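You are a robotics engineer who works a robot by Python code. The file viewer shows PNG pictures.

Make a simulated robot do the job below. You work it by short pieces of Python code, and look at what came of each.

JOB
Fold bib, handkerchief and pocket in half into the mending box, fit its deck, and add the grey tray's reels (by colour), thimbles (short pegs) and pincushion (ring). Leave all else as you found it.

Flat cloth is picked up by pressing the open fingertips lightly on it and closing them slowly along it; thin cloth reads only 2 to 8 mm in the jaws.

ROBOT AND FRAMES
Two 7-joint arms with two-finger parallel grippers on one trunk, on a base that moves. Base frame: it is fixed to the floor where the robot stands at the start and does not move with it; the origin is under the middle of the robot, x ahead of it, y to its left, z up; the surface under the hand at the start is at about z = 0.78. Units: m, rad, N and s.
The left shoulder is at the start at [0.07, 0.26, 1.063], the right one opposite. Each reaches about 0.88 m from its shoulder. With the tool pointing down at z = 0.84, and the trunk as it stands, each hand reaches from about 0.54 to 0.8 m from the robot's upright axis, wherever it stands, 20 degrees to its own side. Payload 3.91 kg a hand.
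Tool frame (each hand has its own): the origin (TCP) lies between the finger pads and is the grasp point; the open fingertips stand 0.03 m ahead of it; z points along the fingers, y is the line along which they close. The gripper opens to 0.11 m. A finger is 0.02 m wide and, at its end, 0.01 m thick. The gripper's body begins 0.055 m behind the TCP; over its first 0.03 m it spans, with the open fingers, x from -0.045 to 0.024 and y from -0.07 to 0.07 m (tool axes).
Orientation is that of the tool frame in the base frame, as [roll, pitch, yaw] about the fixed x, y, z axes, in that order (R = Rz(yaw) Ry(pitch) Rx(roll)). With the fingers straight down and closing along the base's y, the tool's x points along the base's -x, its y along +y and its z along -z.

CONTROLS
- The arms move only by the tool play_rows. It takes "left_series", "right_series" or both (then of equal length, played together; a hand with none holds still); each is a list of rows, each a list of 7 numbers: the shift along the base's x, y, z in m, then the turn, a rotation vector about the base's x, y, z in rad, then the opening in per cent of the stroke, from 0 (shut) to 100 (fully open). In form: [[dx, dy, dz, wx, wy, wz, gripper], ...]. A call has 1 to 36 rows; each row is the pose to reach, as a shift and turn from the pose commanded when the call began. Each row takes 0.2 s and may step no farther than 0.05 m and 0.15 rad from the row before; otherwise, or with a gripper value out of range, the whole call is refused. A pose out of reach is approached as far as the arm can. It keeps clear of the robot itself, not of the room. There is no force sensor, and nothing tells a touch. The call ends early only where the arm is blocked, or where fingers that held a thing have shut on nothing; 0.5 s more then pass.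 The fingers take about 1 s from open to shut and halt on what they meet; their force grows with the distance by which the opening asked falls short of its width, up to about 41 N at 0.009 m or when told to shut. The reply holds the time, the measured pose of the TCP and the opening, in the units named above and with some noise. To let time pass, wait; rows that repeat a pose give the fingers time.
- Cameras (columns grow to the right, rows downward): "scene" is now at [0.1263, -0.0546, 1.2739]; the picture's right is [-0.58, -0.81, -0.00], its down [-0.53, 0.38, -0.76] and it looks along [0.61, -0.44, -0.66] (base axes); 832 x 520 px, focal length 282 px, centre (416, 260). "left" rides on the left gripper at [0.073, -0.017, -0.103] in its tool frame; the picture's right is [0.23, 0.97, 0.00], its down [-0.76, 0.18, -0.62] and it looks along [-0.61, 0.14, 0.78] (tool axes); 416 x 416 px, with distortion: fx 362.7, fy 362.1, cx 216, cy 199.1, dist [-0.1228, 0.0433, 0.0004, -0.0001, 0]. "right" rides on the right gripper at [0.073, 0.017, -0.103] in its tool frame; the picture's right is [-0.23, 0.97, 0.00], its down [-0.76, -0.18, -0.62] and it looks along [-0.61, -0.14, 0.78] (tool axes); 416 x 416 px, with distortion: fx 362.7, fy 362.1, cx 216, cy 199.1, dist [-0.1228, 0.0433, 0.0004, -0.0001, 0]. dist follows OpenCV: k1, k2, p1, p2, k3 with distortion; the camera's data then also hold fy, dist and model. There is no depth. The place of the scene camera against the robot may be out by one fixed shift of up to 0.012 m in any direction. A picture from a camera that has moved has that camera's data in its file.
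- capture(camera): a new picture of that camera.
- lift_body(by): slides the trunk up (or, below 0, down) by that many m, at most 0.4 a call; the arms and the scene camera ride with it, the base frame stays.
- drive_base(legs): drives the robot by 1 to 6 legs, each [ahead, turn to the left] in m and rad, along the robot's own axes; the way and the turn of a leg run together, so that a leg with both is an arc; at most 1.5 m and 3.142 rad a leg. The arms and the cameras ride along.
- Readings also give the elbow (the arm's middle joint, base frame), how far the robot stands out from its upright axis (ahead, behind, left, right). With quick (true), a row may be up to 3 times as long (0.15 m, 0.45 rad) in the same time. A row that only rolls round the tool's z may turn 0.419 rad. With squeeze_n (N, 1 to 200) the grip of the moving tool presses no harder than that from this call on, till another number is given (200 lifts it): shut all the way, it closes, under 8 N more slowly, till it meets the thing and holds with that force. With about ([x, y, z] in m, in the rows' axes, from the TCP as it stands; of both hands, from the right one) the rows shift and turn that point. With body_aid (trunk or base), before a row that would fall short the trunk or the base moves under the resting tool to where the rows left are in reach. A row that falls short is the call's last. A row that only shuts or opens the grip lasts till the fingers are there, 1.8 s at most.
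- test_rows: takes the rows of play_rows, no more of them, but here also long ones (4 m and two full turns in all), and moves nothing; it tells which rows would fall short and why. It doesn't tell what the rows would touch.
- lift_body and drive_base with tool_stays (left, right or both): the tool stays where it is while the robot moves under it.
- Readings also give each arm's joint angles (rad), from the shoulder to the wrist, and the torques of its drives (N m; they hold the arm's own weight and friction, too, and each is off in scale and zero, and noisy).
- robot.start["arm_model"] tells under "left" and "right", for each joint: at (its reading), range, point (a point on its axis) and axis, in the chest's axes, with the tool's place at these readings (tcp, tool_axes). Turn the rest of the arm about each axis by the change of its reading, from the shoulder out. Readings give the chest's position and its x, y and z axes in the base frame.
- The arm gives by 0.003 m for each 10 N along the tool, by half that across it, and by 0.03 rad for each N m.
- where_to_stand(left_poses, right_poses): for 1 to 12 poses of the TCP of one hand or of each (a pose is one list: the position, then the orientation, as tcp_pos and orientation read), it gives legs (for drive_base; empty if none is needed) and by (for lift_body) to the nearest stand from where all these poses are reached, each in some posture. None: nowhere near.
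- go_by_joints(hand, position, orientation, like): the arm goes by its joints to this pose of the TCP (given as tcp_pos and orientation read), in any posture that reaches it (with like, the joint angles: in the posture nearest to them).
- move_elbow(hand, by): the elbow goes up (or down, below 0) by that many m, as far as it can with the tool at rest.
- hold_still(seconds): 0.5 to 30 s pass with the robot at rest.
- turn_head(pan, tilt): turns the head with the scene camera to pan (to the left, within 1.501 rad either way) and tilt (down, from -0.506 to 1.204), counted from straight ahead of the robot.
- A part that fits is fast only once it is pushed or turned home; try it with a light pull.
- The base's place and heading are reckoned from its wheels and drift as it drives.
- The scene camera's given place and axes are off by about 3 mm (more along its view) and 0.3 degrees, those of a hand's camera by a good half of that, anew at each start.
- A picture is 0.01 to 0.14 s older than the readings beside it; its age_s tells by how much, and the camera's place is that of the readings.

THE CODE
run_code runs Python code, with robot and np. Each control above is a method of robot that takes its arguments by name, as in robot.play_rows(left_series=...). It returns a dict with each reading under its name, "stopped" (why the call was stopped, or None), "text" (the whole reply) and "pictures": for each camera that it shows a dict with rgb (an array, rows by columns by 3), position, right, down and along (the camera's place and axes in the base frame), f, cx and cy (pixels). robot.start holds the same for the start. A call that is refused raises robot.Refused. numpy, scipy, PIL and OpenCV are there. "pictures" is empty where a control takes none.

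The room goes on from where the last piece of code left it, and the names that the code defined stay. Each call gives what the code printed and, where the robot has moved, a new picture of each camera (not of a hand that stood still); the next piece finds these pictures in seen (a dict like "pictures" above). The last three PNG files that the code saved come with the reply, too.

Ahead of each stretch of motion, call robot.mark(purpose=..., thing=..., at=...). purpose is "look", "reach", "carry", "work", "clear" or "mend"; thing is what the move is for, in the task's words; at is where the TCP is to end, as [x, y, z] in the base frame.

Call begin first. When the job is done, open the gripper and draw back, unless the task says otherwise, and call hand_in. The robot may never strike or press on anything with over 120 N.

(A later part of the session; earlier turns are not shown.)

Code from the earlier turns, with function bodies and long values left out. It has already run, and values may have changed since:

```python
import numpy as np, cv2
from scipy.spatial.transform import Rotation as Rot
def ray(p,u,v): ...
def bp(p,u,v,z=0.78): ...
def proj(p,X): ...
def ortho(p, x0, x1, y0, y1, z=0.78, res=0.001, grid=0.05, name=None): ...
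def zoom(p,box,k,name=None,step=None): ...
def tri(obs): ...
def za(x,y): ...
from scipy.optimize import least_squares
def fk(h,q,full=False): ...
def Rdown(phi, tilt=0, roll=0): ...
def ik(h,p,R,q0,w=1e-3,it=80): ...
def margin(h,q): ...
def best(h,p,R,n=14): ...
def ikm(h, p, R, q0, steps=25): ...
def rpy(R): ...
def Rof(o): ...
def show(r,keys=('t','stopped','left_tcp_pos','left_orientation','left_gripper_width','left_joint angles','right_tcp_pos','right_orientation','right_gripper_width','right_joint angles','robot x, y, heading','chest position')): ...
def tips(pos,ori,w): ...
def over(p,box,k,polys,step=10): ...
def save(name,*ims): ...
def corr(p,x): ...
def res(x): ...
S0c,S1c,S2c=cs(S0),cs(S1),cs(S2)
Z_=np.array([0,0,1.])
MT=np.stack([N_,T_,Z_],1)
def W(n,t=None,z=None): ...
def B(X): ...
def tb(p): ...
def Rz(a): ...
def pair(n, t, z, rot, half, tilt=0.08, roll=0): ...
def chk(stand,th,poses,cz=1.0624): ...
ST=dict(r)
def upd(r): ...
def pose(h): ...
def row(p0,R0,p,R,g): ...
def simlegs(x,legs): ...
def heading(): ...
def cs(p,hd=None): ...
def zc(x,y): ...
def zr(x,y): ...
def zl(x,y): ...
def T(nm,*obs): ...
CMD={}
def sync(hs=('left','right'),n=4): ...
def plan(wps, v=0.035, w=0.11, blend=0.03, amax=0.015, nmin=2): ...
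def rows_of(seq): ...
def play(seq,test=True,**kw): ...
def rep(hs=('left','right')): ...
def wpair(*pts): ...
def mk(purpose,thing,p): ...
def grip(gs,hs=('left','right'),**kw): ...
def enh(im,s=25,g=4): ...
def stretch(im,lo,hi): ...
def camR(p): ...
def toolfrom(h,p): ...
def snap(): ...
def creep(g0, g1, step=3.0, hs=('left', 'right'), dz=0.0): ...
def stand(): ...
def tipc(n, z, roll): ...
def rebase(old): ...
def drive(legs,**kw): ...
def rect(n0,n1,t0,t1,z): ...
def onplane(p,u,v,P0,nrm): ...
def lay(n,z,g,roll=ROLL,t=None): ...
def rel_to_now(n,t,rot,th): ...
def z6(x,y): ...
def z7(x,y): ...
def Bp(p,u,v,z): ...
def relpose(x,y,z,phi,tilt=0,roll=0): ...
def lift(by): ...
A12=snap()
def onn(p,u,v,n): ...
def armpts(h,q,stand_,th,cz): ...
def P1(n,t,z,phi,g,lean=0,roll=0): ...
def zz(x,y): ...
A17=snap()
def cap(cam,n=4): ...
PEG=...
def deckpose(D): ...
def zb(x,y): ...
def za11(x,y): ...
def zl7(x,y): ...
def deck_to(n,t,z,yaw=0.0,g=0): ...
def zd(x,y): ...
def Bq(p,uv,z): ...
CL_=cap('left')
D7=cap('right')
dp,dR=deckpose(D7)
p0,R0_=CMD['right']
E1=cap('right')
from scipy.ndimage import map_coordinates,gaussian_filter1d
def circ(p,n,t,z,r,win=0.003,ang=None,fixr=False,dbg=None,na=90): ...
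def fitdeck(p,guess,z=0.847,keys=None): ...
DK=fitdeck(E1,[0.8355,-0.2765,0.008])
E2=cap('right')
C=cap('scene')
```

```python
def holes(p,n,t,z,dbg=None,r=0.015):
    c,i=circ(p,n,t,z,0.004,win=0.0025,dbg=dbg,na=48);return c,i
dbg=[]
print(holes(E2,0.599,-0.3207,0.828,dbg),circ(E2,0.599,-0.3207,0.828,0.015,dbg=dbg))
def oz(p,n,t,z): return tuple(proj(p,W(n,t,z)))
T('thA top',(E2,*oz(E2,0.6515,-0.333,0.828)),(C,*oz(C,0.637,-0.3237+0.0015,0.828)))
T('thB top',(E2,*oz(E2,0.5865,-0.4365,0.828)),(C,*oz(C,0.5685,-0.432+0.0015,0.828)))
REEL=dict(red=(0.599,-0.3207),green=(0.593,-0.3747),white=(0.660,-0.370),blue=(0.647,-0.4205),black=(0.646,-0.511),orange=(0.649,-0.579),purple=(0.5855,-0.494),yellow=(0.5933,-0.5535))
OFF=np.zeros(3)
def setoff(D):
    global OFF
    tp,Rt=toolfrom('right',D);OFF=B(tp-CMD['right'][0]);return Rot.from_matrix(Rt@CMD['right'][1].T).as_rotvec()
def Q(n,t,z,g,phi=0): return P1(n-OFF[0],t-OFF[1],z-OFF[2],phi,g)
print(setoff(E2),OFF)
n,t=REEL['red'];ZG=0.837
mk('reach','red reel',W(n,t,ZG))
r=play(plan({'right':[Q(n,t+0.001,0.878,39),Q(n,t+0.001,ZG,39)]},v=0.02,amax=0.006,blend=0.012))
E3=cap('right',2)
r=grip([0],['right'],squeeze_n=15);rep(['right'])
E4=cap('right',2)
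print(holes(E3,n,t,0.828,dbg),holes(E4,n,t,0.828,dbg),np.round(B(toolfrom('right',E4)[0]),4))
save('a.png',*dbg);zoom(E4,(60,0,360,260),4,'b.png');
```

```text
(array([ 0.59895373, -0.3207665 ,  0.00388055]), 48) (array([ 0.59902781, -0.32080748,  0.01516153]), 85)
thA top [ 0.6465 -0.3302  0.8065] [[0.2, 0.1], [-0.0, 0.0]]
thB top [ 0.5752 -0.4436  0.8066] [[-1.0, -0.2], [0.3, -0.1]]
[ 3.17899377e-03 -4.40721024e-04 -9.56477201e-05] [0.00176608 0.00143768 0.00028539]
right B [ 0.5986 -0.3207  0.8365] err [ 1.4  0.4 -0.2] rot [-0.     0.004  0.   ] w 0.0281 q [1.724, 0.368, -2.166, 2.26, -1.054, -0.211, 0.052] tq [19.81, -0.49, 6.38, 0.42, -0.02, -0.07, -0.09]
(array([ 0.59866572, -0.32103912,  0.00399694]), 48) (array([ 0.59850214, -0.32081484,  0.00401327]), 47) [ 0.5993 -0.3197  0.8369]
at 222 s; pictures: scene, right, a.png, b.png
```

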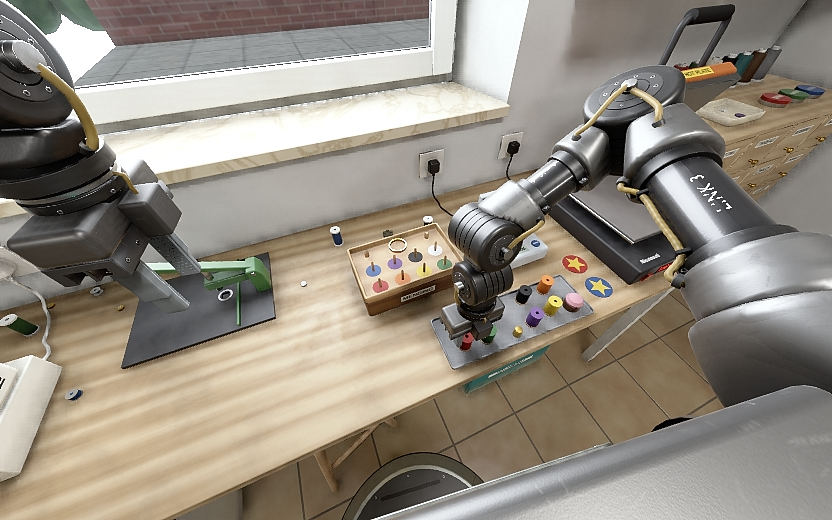

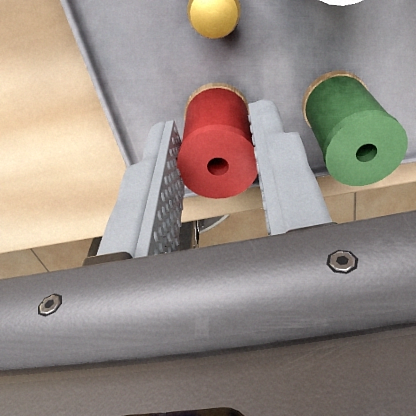

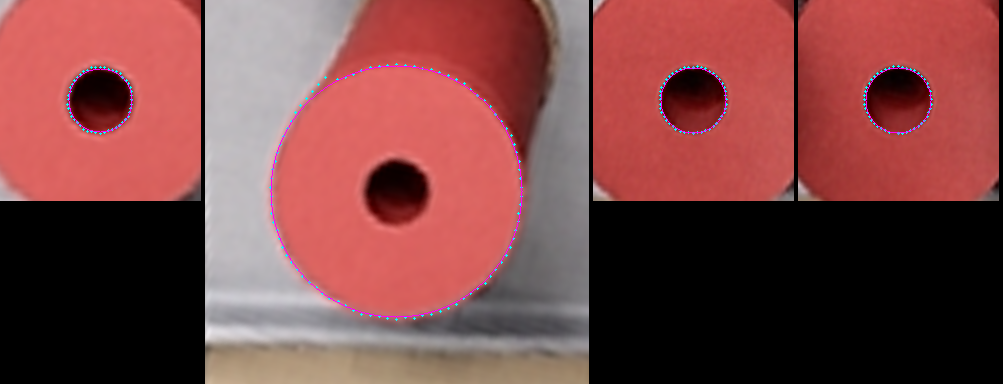

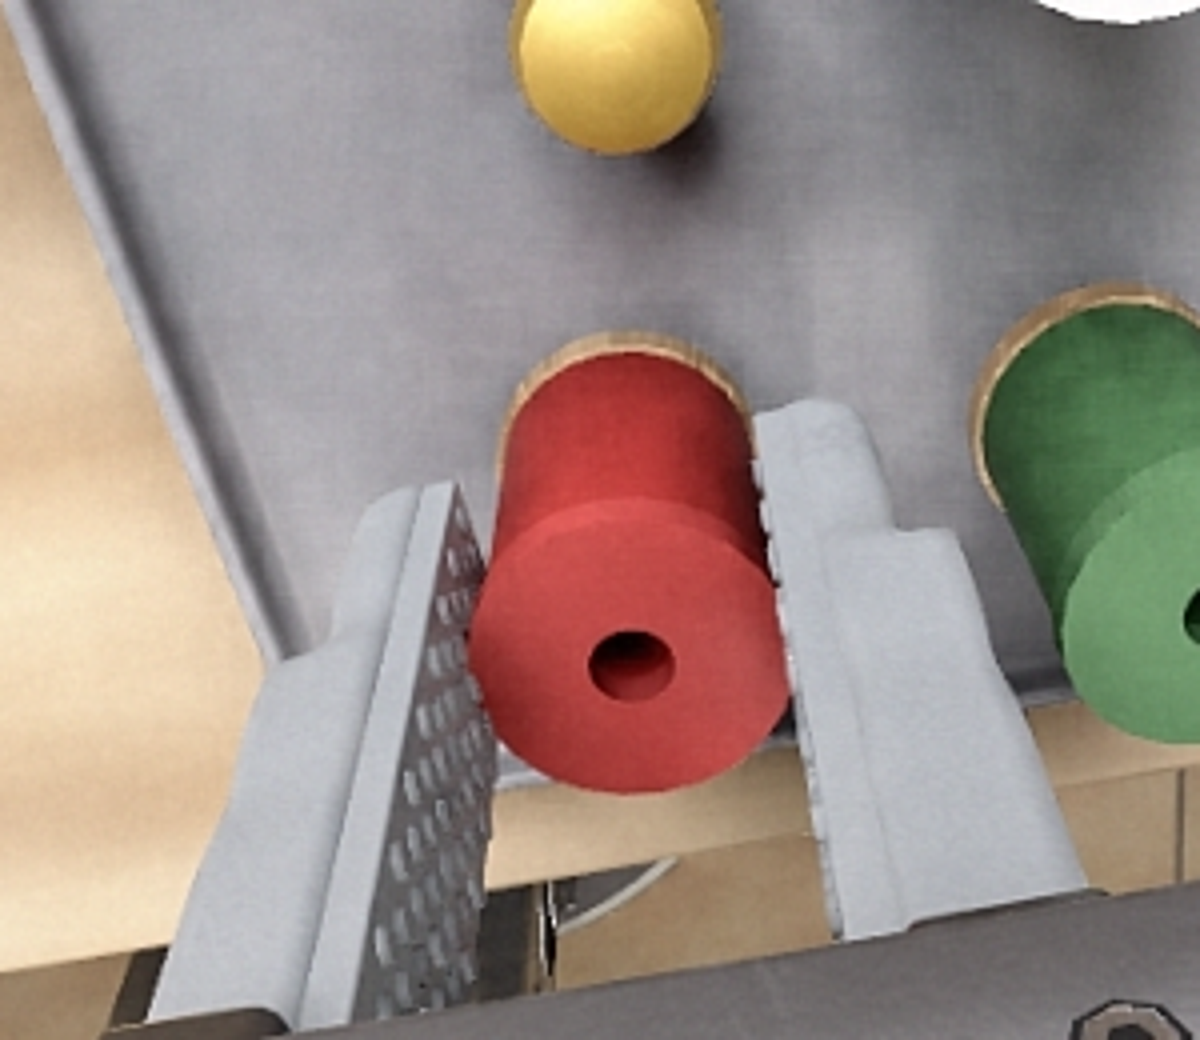

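```python
def inhand(D,top,dbg=None,H=0.045):
    # top: reel's top hole in the tool frame; returns bench places of the top hole and of the foot's centre
    tp,Rt=toolfrom('right',D);X=B(tp+Rt@top)
    c,i=holes(D,X[0],X[1],X[2],dbg)
    b,j=circ(D,c[0],c[1],X[2]-H,0.0152,win=0.0015,ang=np.linspace(-62,62,40),fixr=True,dbg=dbg)
    return np.r_[c[:2],X[2]],b[:2],i,j
tp,Rt=toolfrom('right',E4);TOP=Rt.T@(W(0.5985,-0.3208,0.828)-tp);print(np.round(TOP,4))
dbg=[];a,b,i,j=inhand(E4,TOP,dbg);FOOT0=b-a[:2];print('standing',np.round(a,4),np.round(b,4),i,j)
def pegpos(k,DK_=None):
    d=DK if DK_ is None else DK_
    return d[:2]+(Rz(d[2])@[PEG[k][0]*d[3],PEG[k][1]*d[3],0])[:2]
pn,pt=pegpos('red');io=a[:2]-B(tp)[:2]
mk('carry','red reel',W(pn,pt,0.901))
r=play(plan({'right':[Q(n,t+0.001,0.90,0),Q(n+0.04,t+0.03,0.962,0),Q(pn-io[0],pt-io[1],0.965,0),Q(pn-io[0],pt-io[1],0.939,0)]},v=0.035,amax=0.008,blend=0.02));rep(['right'])
E5=cap('right');print(setoff(E5),OFF)
a,b,i,j=inhand(E5,TOP,dbg);print('held',np.round(a,4),np.round(b,4),i,j,'tilt',np.round(b-a[:2]-FOOT0,4),'peg',np.round([pn,pt],4))
DK2=fitdeck(E5,DK[:3],keys=['orange','blue','purple','yellow'])if False else None
for k in('orange','red','yellow'):
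    try: print(k,np.round(pegpos(k),4),circ(E5,*pegpos(k),0.847,0.019,dbg=dbg))
    except Exception as e: print(k,e)
save('a.png',*dbg);zoom(E5,(0,0,416,280),3,'b.png');
```

```text
[-0.0008  0.0011  0.0089]
standing [ 0.5985 -0.3208  0.828 ] [ 0.5963 -0.3203] 47 40
right B [ 0.7816 -0.1923  0.9383] err [ 1.   0.2 -0.4] rot [0.    0.005 0.   ] w 0.0281 q [1.895, -0.026, -2.059, 1.494, -1.101, 0.363, -0.213] tq [24.12, 2.35, 7.45, -2.83, 0.02, -0.17, 0.0]
[-9.72447822e-04  7.22617789e-03 -2.50040475e-06] [1.87712669e-03 1.40239685e-03 6.34660896e-05]
held [ 0.7816 -0.1922  0.9298] [ 0.7819 -0.1923] 48 38 tilt [ 0.0025 -0.0005] peg [ 0.7815 -0.1922]
orange [ 0.782  -0.2487] (array([ 0.78236332, -0.24926444,  0.01908181]), 87)
red [ 0.7815 -0.1922] (array([ 0.78185356, -0.19270497,  0.01908468]), 61)
yellow [ 0.7825 -0.3052] (array([ 0.78300783, -0.30607994,  0.0191268 ]), 38)
at 225 s; pictures: scene, right, b.png
```

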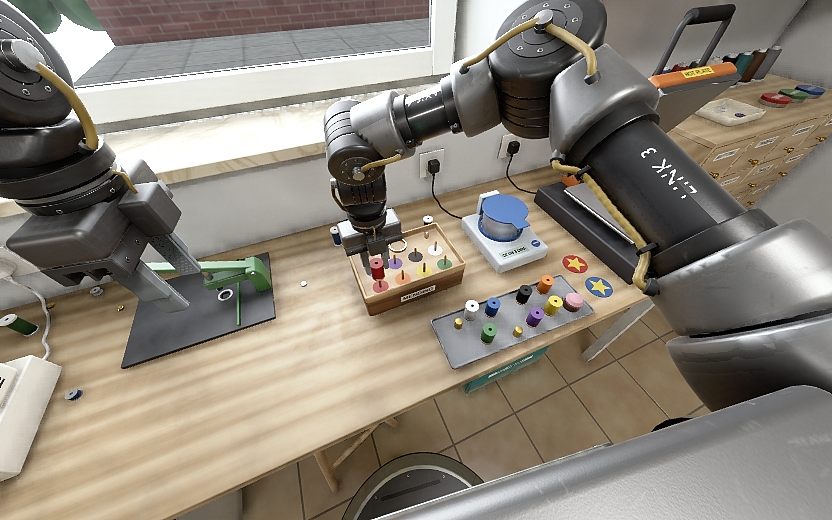

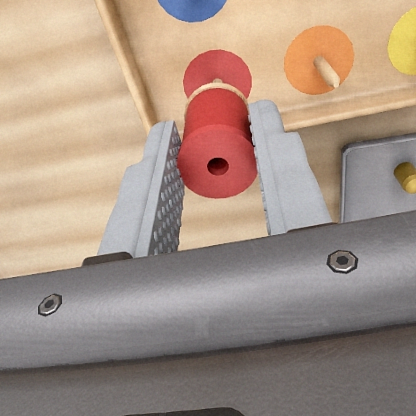

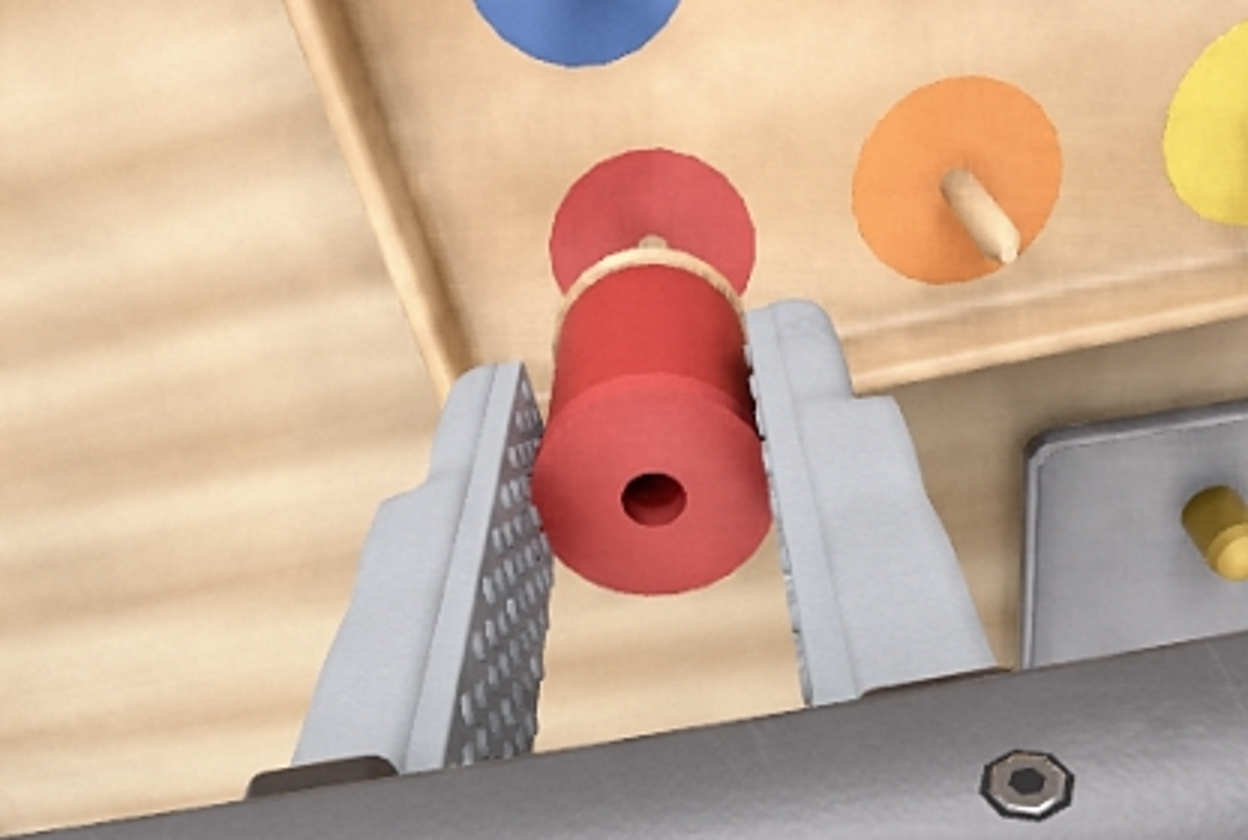

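```python
tp=B(toolfrom('right',E5)[0]);gx,gy=tp[0]+0.0005,tp[1]-0.0004
mk('work','red reel',W(gx,gy,0.9005))
r=play(plan({'right':[Q(gx,gy,0.9315,0),Q(gx,gy,0.9005,0)]},v=0.007,amax=0.003,blend=0.002));rep(['right'])
E6=cap('right',2);print(np.round(B(toolfrom('right',E6)[0]),4))
dbg=[];print(inhand(E6,TOP,dbg));zoom(E6,(60,0,360,260),3,'b.png');
```

```text
right B [ 0.7825 -0.1924  0.9007] err [1.5 0.4 0.3] rot [0.001 0.004 0.   ] w 0.0281 q [1.834, -0.042, -2.108, 1.473, -1.047, 0.318, -0.213] tq [24.84, 1.0, 6.85, -2.5, 0.03, 0.01, -0.07]
[ 0.7833 -0.1913  0.901 ]
(array([ 0.782666  , -0.19238821,  0.89204509]), array([ 0.78237138, -0.19253371]), 48, 40)
at 227 s; pictures: scene, right, b.png
```

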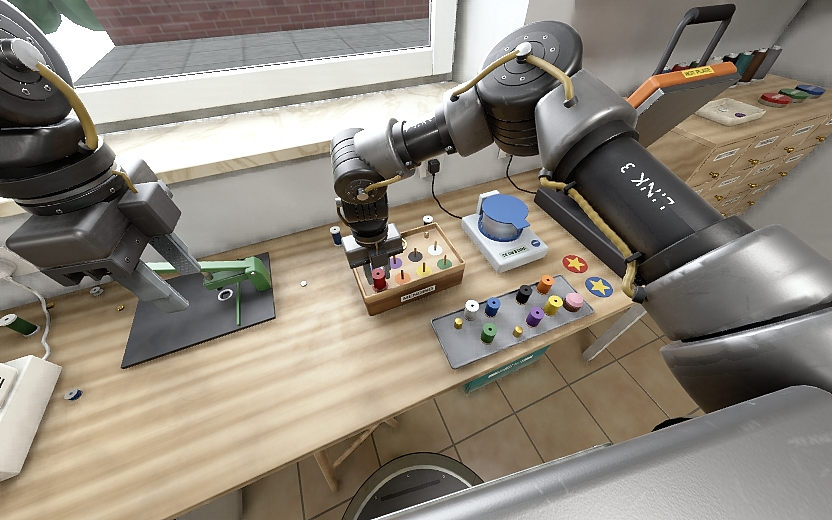

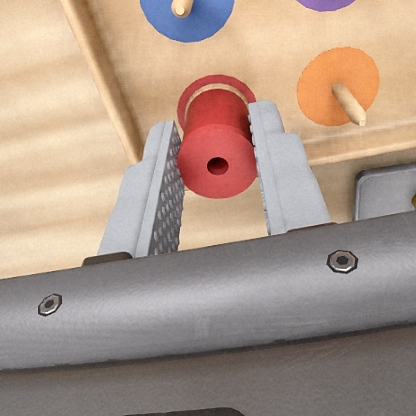

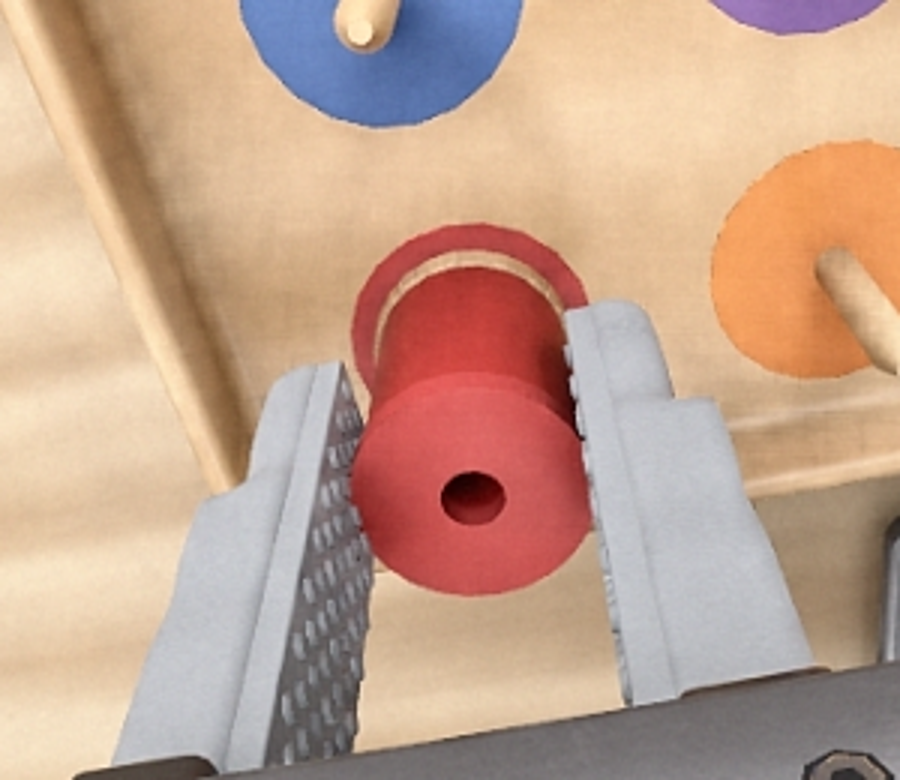

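```python
T('platen FL',(S1c,678,57),(A12[0],677,124))
T('platen FL',(A12[0],703,110),(A17[0],668,75))
T('platen FL',(S1c,678,57),(A17[0],664,75))
T('handle L',(A12[0],738,49),(A17[0],692,12))
zoom(A17[0],(540,0,760,290),4,'a.png',20);zoom(A12[0],(600,20,830,330),4,'b.png',20)
st,th=stand();q=np.array(ST['right_joint angles'])
for nm,(n_,t_) in dict(orange=REEL['orange'],yellow=REEL['yellow'],pin=(0.583,-0.612)).items():
    for z in(0.83,0.95):
        q2,e=ikm('right',Rz(-th)@np.array([n_-st[0],t_-st[1],z-1.1825]),Rz(-th)@Rdown(0),q)
        print(nm,z,round(margin('right',q2),2),[np.round(a,2).tolist() for a in armpts('right',q2,st,th,1.1825)[1:3]])
```

```text
platen FL [ 0.7761 -0.7599  1.1883] [[-12.8, 4.7], [16.4, -3.5]]
platen FL [ 0.4502 -0.2206  1.3541] [[-0.9, 3.5], [0.8, -3.7]]
platen FL [ 0.7728 -0.7951  1.2021] [[4.0, -2.8], [-4.7, 3.0]]
handle L [ 0.4761 -0.2609  1.3626] [[-0.6, 2.9], [0.5, -3.0]]
orange 0.83 0.35 [[0.47, -0.68, 1.2], [0.65, -0.58, 1.1]]
orange 0.95 0.24 [[0.44, -0.68, 1.29], [0.64, -0.57, 1.22]]
yellow 0.83 0.33 [[0.44, -0.7, 1.2], [0.6, -0.56, 1.1]]
yellow 0.95 0.22 [[0.41, -0.69, 1.29], [0.59, -0.55, 1.22]]
pin 0.83 0.32 [[0.4, -0.71, 1.19], [0.59, -0.62, 1.1]]
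pin 0.95 0.16 [[0.37, -0.71, 1.27], [0.58, -0.6, 1.22]]
at 227 s; pictures: a.png, b.png
```

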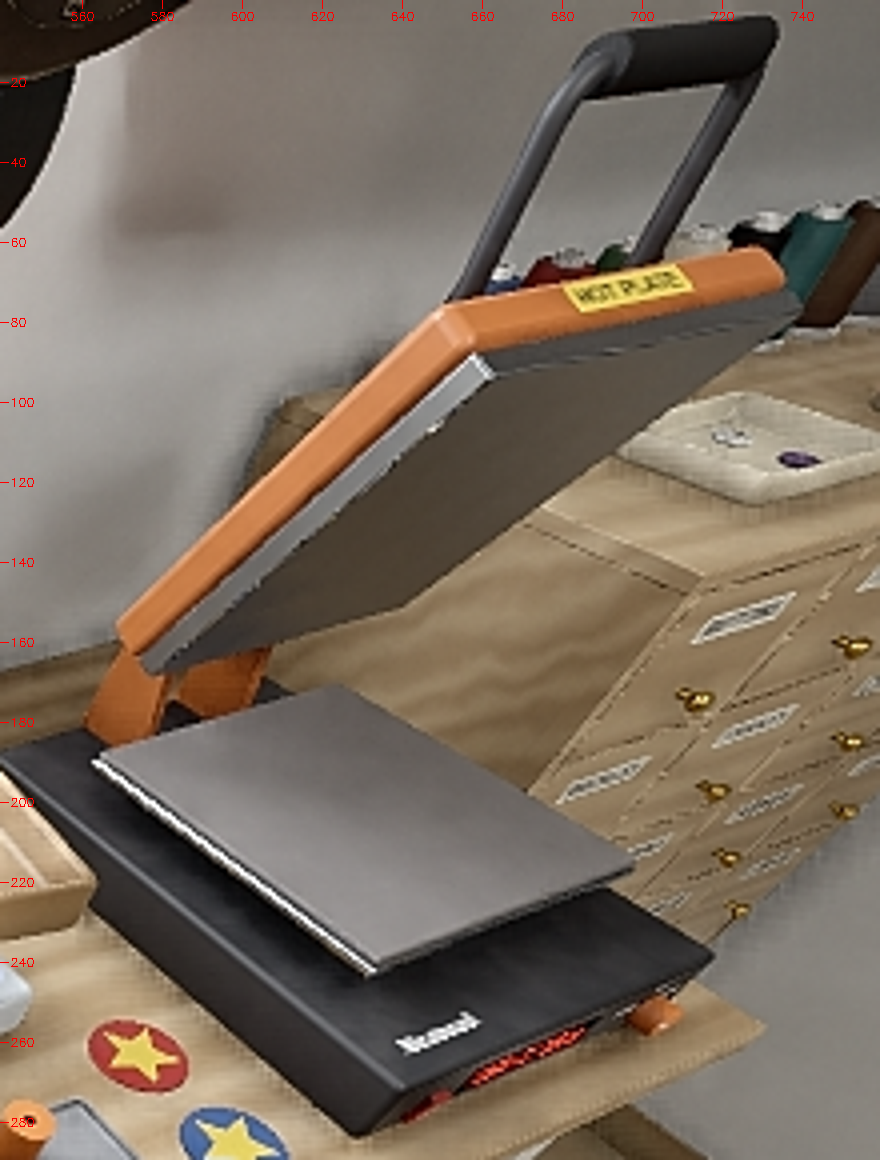

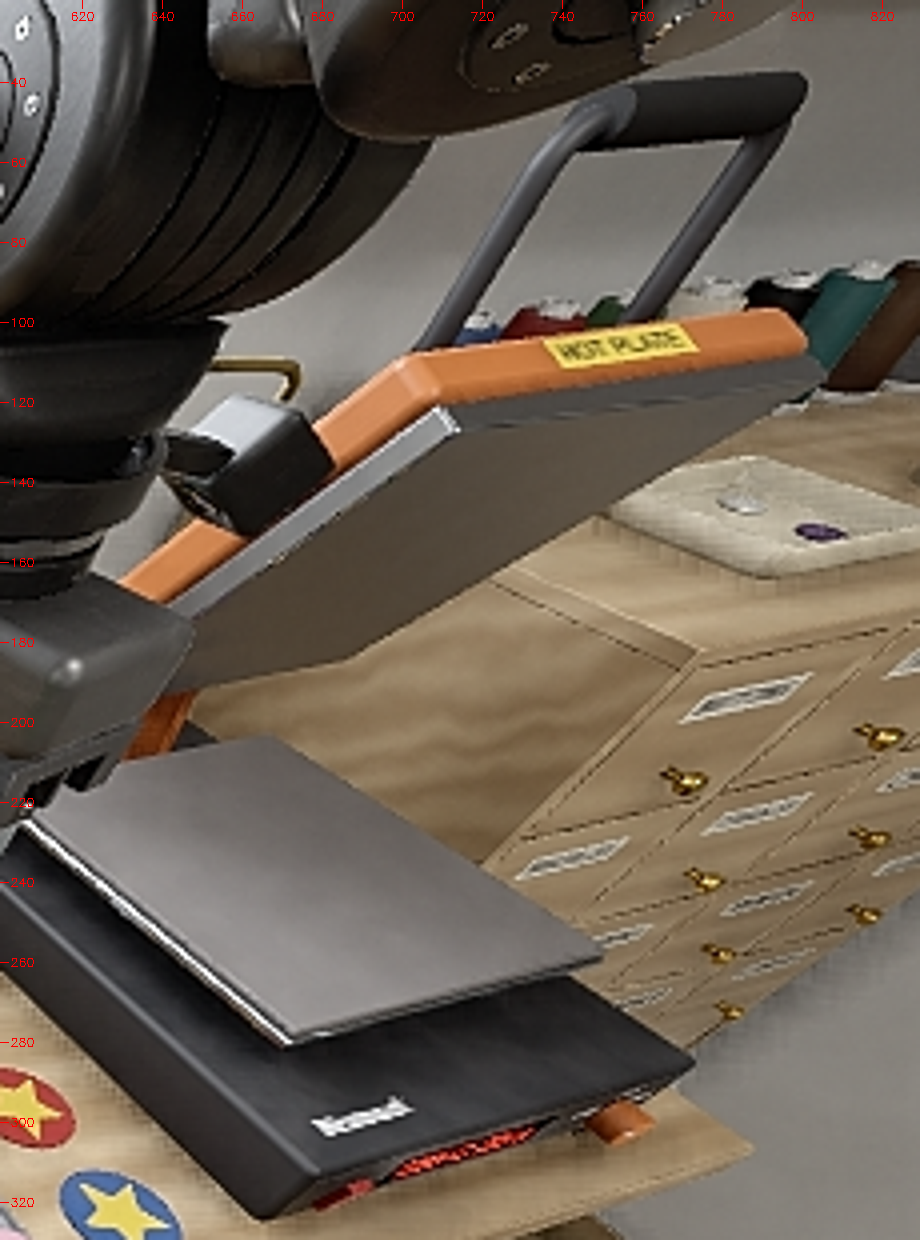

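```python
def here(): return B(CMD['right'][0])+OFF
def release(thing,g=39,sq=None):
    mk('clear',thing,W(*(here()+[0,0,0.04])))
    grip([g],['right'])
def fetch(k,g=39):
    global TOP
    n,t=REEL[k];h=here();nm=k+' reel'
    mk('reach',nm,W(n,t,ZG))
    d=np.array([n,t])-h[:2];u=d/np.linalg.norm(d)
    play(plan({'right':[Q(h[0],h[1],0.945,g),Q(n-0.04*u[0],t-0.04*u[1],0.94,g),Q(n,t+0.001,0.905,g),Q(n,t+0.001,0.876,g)]},v=0.038,amax=0.01,blend=0.014))
    D=cap('right',3);setoff(D);dbg=[]
    c,i=holes(D,n,t,0.828,dbg);print(k,'seen at',np.round(c,4),i)
    if i<36 or abs(c[2]-0.004)>0.0006:
        c2,j=circ(D,n,t,0.828,0.0151,dbg=dbg);print(' rim',np.round(c2,4),j)
        if j<45: save('a.png',*dbg);raise RuntimeError('reel not found')
        c=c2
    n,t=c[:2]
    play(plan({'right':[Q(n,t+0.001,0.864,g),Q(n,t+0.001,ZG,g)]},v=0.016,amax=0.006,blend=0.004))
    grip([0],['right'],squeeze_n=15)
    D=cap('right',3);setoff(D);tp,Rt=toolfrom('right',D)
    c,i=holes(D,B(tp)[0]-0.0005,B(tp)[1]-0.001,0.828,dbg)
    if i<36: c,i=circ(D,B(tp)[0]-0.0005,B(tp)[1]-0.001,0.828,0.0151,dbg=dbg)
    TOP=Rt.T@(W(c[0],c[1],0.828)-tp);print(' in hand',np.round(TOP,4),i,'w',ST['right_gripper_width'])
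    assert 0.026<ST['right_gripper_width']<0.031
    return D,dbg
def bring(k,D0):
    h=here();pn,pt=pegpos(k);tp,Rt=toolfrom('right',D0);io=B(Rt@TOP);nm=k+' reel'
    zs=0.892-io[2]
    mk('carry',nm,W(pn,pt,zs))
    d=np.array([pn,pt])-h[:2];u=d/np.linalg.norm(d)
    play(plan({'right':[Q(h[0],h[1],0.905,0),Q(h[0]+0.045*u[0],h[1]+0.045*u[1],0.962,0),Q(pn-io[0],pt-io[1],0.968,0),Q(pn-io[0],pt-io[1],zs+0.038,0)]},v=0.036,amax=0.008,blend=0.016))
    D=cap('right',3);setoff(D);tp,Rt=toolfrom('right',D);dbg=[]
    # has the reel moved in the hand?
    a=D['rgb'][95:190,190:245].astype(float);b=D0['rgb'][95:190,190:245].astype(float)
    X=B(tp+Rt@TOP);c,i=holes(D,X[0],X[1],X[2],dbg);slip=c[:2]-X[:2]
    axis=B(Rt@toolfrom('right',D0)[1].T@Z_);foot=X-0.045*axis
    p,j=circ(D,pn,pt,0.847,0.019,fixr=True,dbg=dbg)
    if j<30: p=np.array([pn+0.0003,pt-0.0004])
    cor=p[:2]-foot[:2];print(' slip',np.round(slip,4),i,'disc',np.round(p[:2]-[pn,pt],4),j,'corr',np.round(cor,4))
    if (i>=36 and np.abs(slip).max()>0.0008) or np.abs(cor).max()>0.003: save('a.png',*dbg);raise RuntimeError('check')
    g=B(tp)[:2]+cor-[0.0003,0]
    mk('work',nm,W(g[0],g[1],zs))
    play(plan({'right':[Q(g[0],g[1],zs+0.031,0),Q(g[0],g[1],zs-0.0005,0)]},v=0.008,amax=0.003,blend=0.002))
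    D=cap('right',2);tp,Rt=toolfrom('right',D);X=B(tp+Rt@TOP);c,i=holes(D,X[0],X[1],X[2],dbg)
    print(' seated top z',round(X[2],4),'slip',np.round(c[:2]-X[:2],4),i)
    ok=abs(X[2]-0.892)<0.0012 and (i<36 or np.abs(c[:2]-X[:2]).max()<0.001)
    return ok,D,dbg
release('red reel')
D0,dbg=fetch('orange')
ok,D,dbg2=bring('orange',D0);print(ok)
save('a.png',*dbg,*dbg2)
```

```text
orange seen at [ 0.6485 -0.5771  0.004 ] 48
 in hand [-0.0011  0.0011  0.0086] 48 w 0.0287
 slip [-0. -0.] 48 disc [0.0013 0.0001] 58 corr [0.0015 0.    ]
 seated top z 0.8919 slip [ 0. -0.] 48
True
at 240 s; pictures: scene, right, a.png
```

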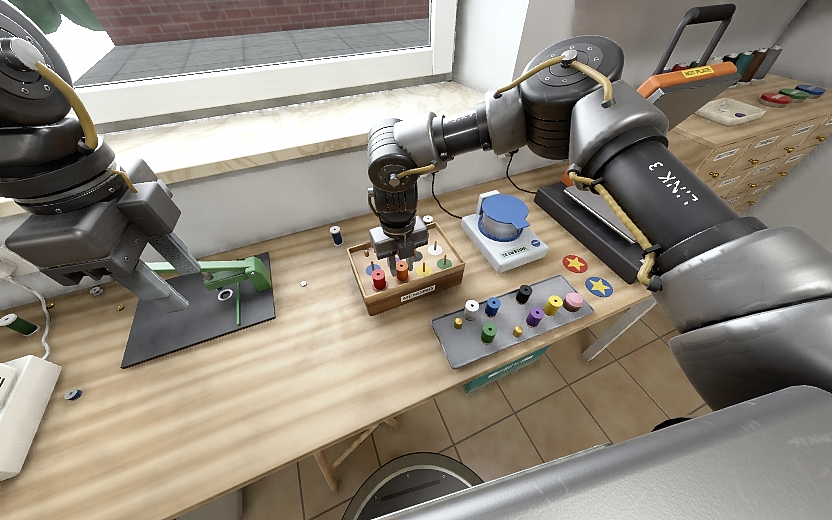

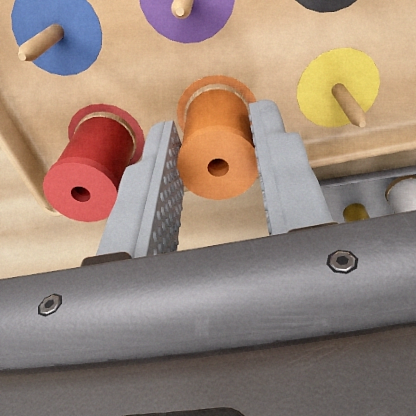

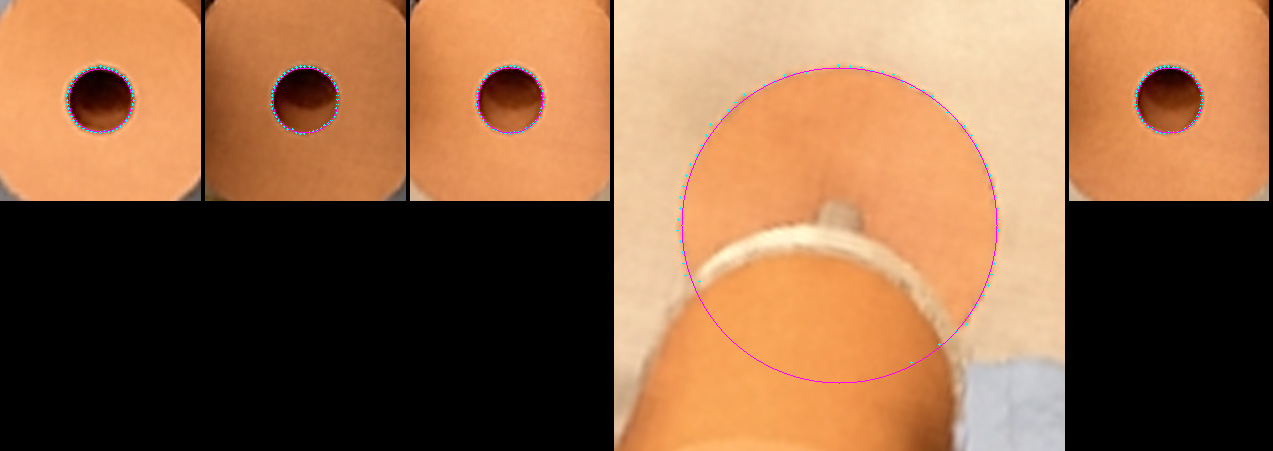

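```python
DK[0]+=0.0007
REEL['yellow']=(0.5928,-0.552);REEL['black']=(0.6455,-0.5095);REEL['purple']=(0.585,-0.4925)
prev='orange';alld=[]
for k in('yellow','green'):
    release(prev+' reel')
    D0,dbg=fetch(k)
    ok,D,dbg2=bring(k,D0);print(ok);alld+=[dbg[0],dbg2[1]];prev=k
    if not ok:break
save('a.png',*alld)
```

```text
yellow seen at [ 0.5926 -0.552   0.0039] 48
 in hand [-0.0003  0.0011  0.0088] 47 w 0.0287
 slip [ 0. -0.] 48 disc [0.0002 0.0008] 55 corr [-0.0009  0.0003]
 seated top z 0.8916 slip [ 0. -0.] 48
True
green seen at [ 0.5927 -0.3742  0.0039] 48
 in hand [-0.0008  0.0011  0.0096] 48 w 0.0279
 slip [-0.  0.] 48 disc [-0.0004  0.0013] 59 corr [-0.0002  0.0017]
 seated top z 0.8917 slip [0.0002 0.0001] 48
True
at 265 s; pictures: scene, right, a.png
```

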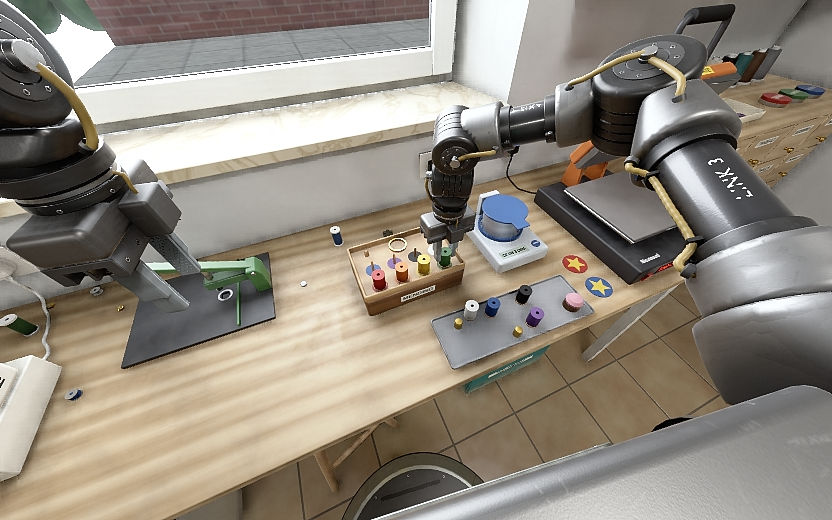

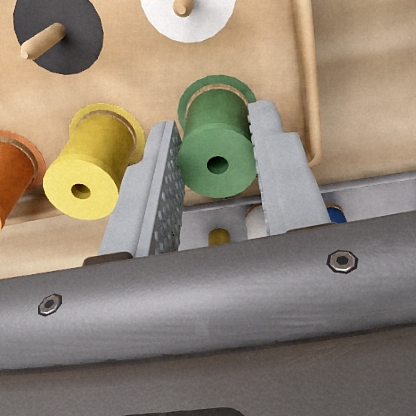

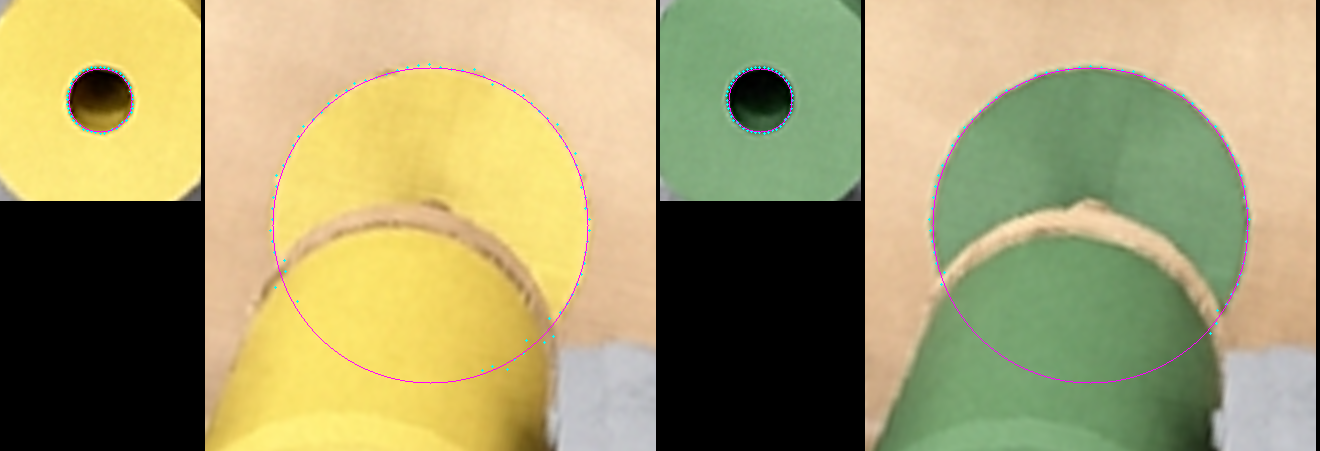

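```python
tp,Rt=toolfrom('right',E4)
for uv in((755,415),(810,400),(850,410),(890,525),(950,532),(1000,690),(1080,885),(455,482),(365,510),(340,630),(275,662),(150,1010)):
    X=onplane(E4,60+uv[0]/4-0.5,uv[1]/4-0.5,tp+Rt@[0.0105,0,0],Rt[:,0]);print(uv,np.round(Rt.T@(X-tp),4))
```

```text
(755, 415) [0.0105 0.0165 0.0334]
(810, 400) [0.0105 0.0222 0.0343]
(850, 410) [0.0105 0.0258 0.03  ]
(890, 525) [0.0105 0.0262 0.0057]
(950, 532) [0.0105 0.0307 0.0026]
(1000, 690) [ 0.0105  0.0301 -0.0205]
(1080, 885) [ 0.0105  0.0307 -0.0412]
(455, 482) [ 0.0105 -0.015   0.0327]
(365, 510) [ 0.0105 -0.0246  0.0308]
(340, 630) [ 0.0105 -0.0233  0.0068]
(275, 662) [ 0.0105 -0.0289  0.0035]
(150, 1010) [ 0.0105 -0.0294 -0.0387]
at 265 s; pictures: none, as the robot has not moved
```

```python
DK[1]+=0.0004
alld=[]
for k,g in(('blue',36),('purple',39)):
    release(prev+' reel',36 if k=='blue' else 39)
    D0,dbg=fetch(k,g)
    ok,D,dbg2=bring(k,D0);print(ok);alld+=[dbg[0],dbg2[1]];prev=k
    if not ok:break
save('a.png',*alld)
```

```text
blue seen at [ 0.646  -0.4195  0.0039] 48
 in hand [-0.0002  0.0012  0.0084] 48 w 0.0277
 slip [0. 0.] 48 disc [ 0.0017 -0.0013] 61 corr [ 0.0017 -0.0011]
 seated top z 0.8913 slip [0.0002 0.0001] 48
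True
purple seen at [ 0.5847 -0.4932  0.0039] 48
 in hand [-0.0001  0.0011  0.009 ] 48 w 0.0285
 slip [0. 0.] 48 disc [ 0.0012 -0.0008] 59 corr [ 0.001  -0.0012]
 seated top z 0.8917 slip [ 0.0001 -0.    ] 48
True
at 291 s; pictures: scene, right, a.png
```

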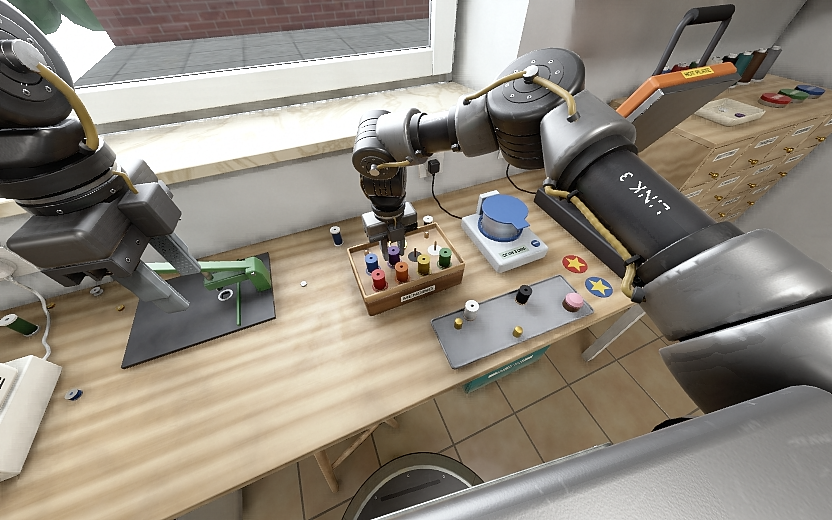

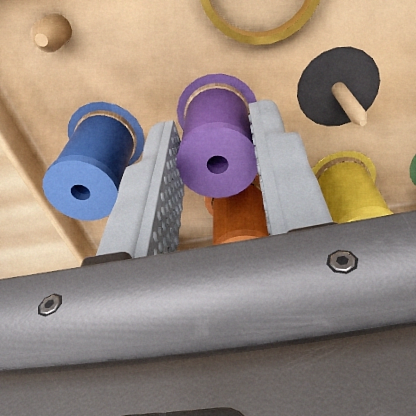

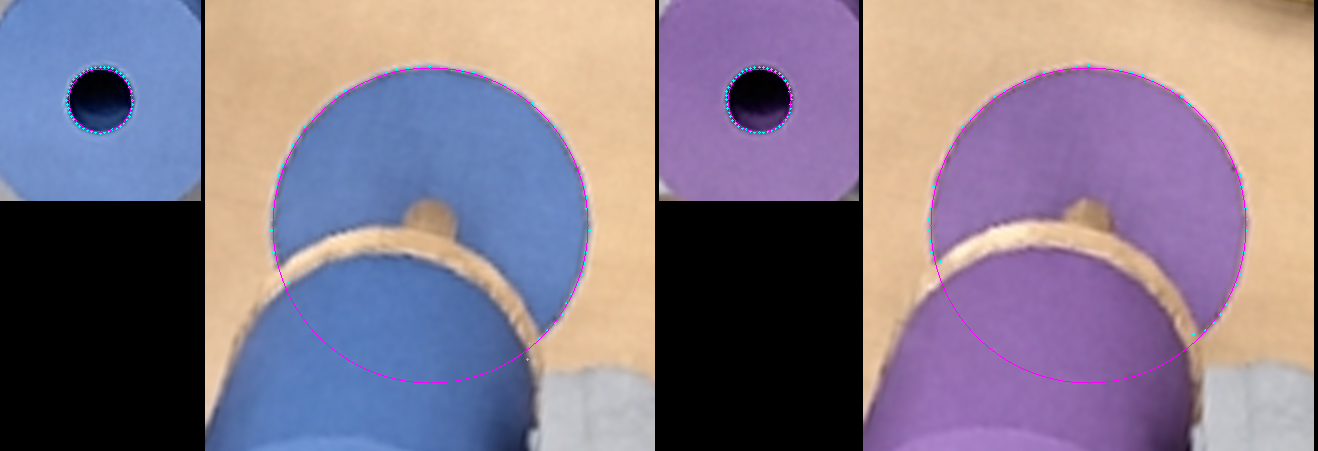

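```python
DK[0]+=0.0004;DK[1]-=0.0002
REEL['white']=(0.6595,-0.3695)
alld=[]
for k,g in(('black',39),('white',35)):
    release(prev+' reel',g)
    D0,dbg=fetch(k,g)
    ok,D,dbg2=bring(k,D0);print(ok);alld+=[dbg[0],dbg2[1]];prev=k
    if not ok:break
save('a.png',*alld)
```

```text
black seen at [ 0.6457 -0.5095  0.004 ] 48
 in hand [-0.0006  0.0011  0.0086] 48 w 0.0281
 slip [ 0. -0.] 48 disc [0.0001 0.0001] 58 corr [-0.0006  0.    ]
 seated top z 0.8915 slip [0. 0.] 48
True
white seen at [ 0.6593 -0.3697  0.0039] 48
 in hand [-0.0015  0.0011  0.009 ] 48 w 0.0285
 slip [0. 0.] 48 disc [-0.0006  0.0006] 61 corr [-0.0003  0.0002]
 seated top z 0.8918 slip [0.0001 0.    ] 48
True
at 314 s; pictures: scene, right, a.png
```

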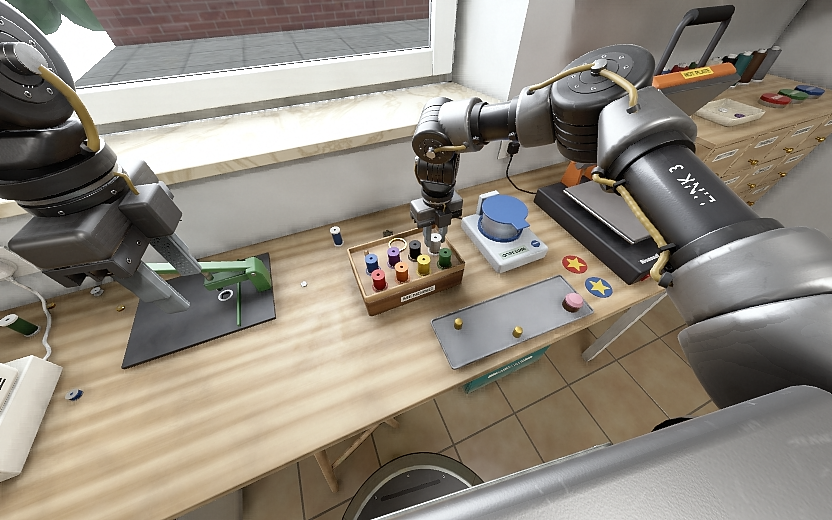

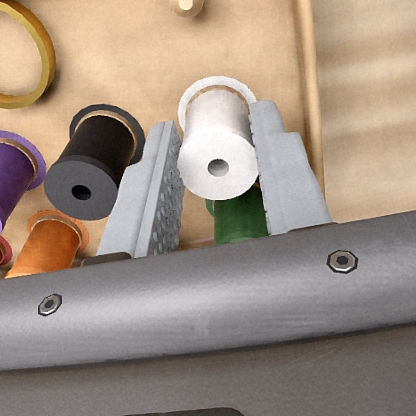

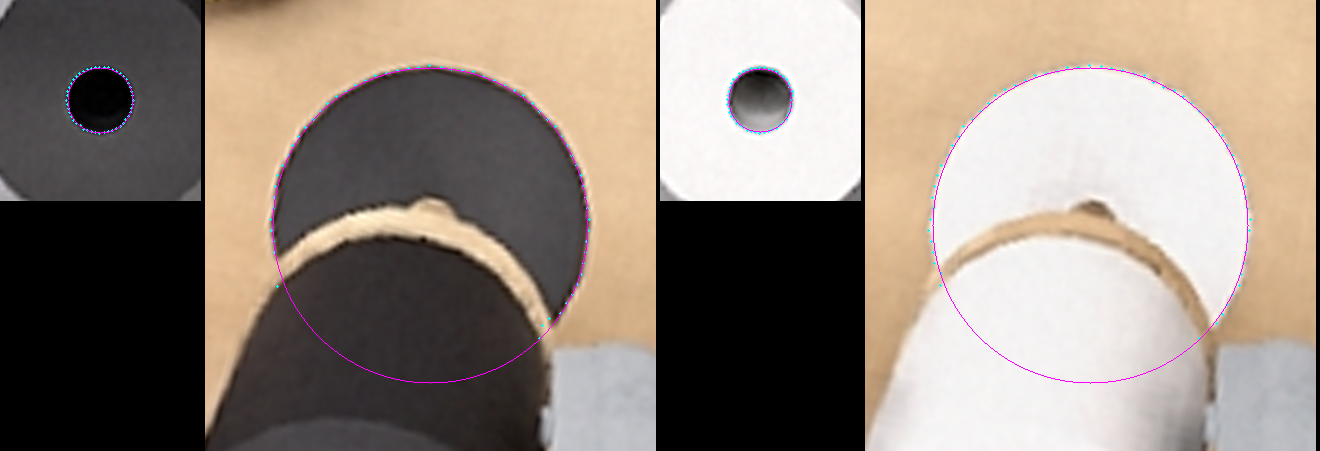

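```python
EW=D
release('white reel',35)
h=here();n,t=0.646,-0.330
mk('reach','thimble',W(n,t,0.819))
r=play(plan({'right':[Q(h[0],h[1],0.945,35),Q(n+0.04,t-0.005,0.94,32),Q(n,t+0.001,0.90,30),Q(n,t+0.001,0.858,30)]},v=0.038,amax=0.01,blend=0.014))
F1=cap('right');setoff(F1);dbg=[]
for z in(0.803,0.805): print(z,circ(F1,n,t,z,0.0082,win=0.0015,dbg=dbg))
print('base',circ(F1,n,t,0.783,0.0095,win=0.002,ang=np.linspace(-75,75,40),dbg=dbg))
for z in(0.803,0.805): print('E2',z,circ(E2,n,t,z,0.0082,win=0.0015,dbg=dbg),'E4',circ(E4,n,t,z,0.0082,win=0.0015)) 
save('a.png',*dbg);zoom(F1,(140,20,300,170),6,'b.png',10);
```

```text
0.803 (array([ 0.64417882, -0.32993262,  0.00832812]), 88)
0.805 (array([ 0.64511744, -0.33013367,  0.00822878]), 87)
base (array([ 0.64609018, -0.33035936,  0.00913381]), 40)
E2 0.803 (array([ 0.6457646 , -0.32963811,  0.00824211]), 90) E4 (array([ 0.64589788, -0.33038815,  0.0084237 ]), 59)
E2 0.805 (array([ 0.64622294, -0.329911  ,  0.00817159]), 90) E4 (array([ 0.64627133, -0.33048266,  0.00830217]), 59)
at 318 s; pictures: scene, right, a.png, b.png
```

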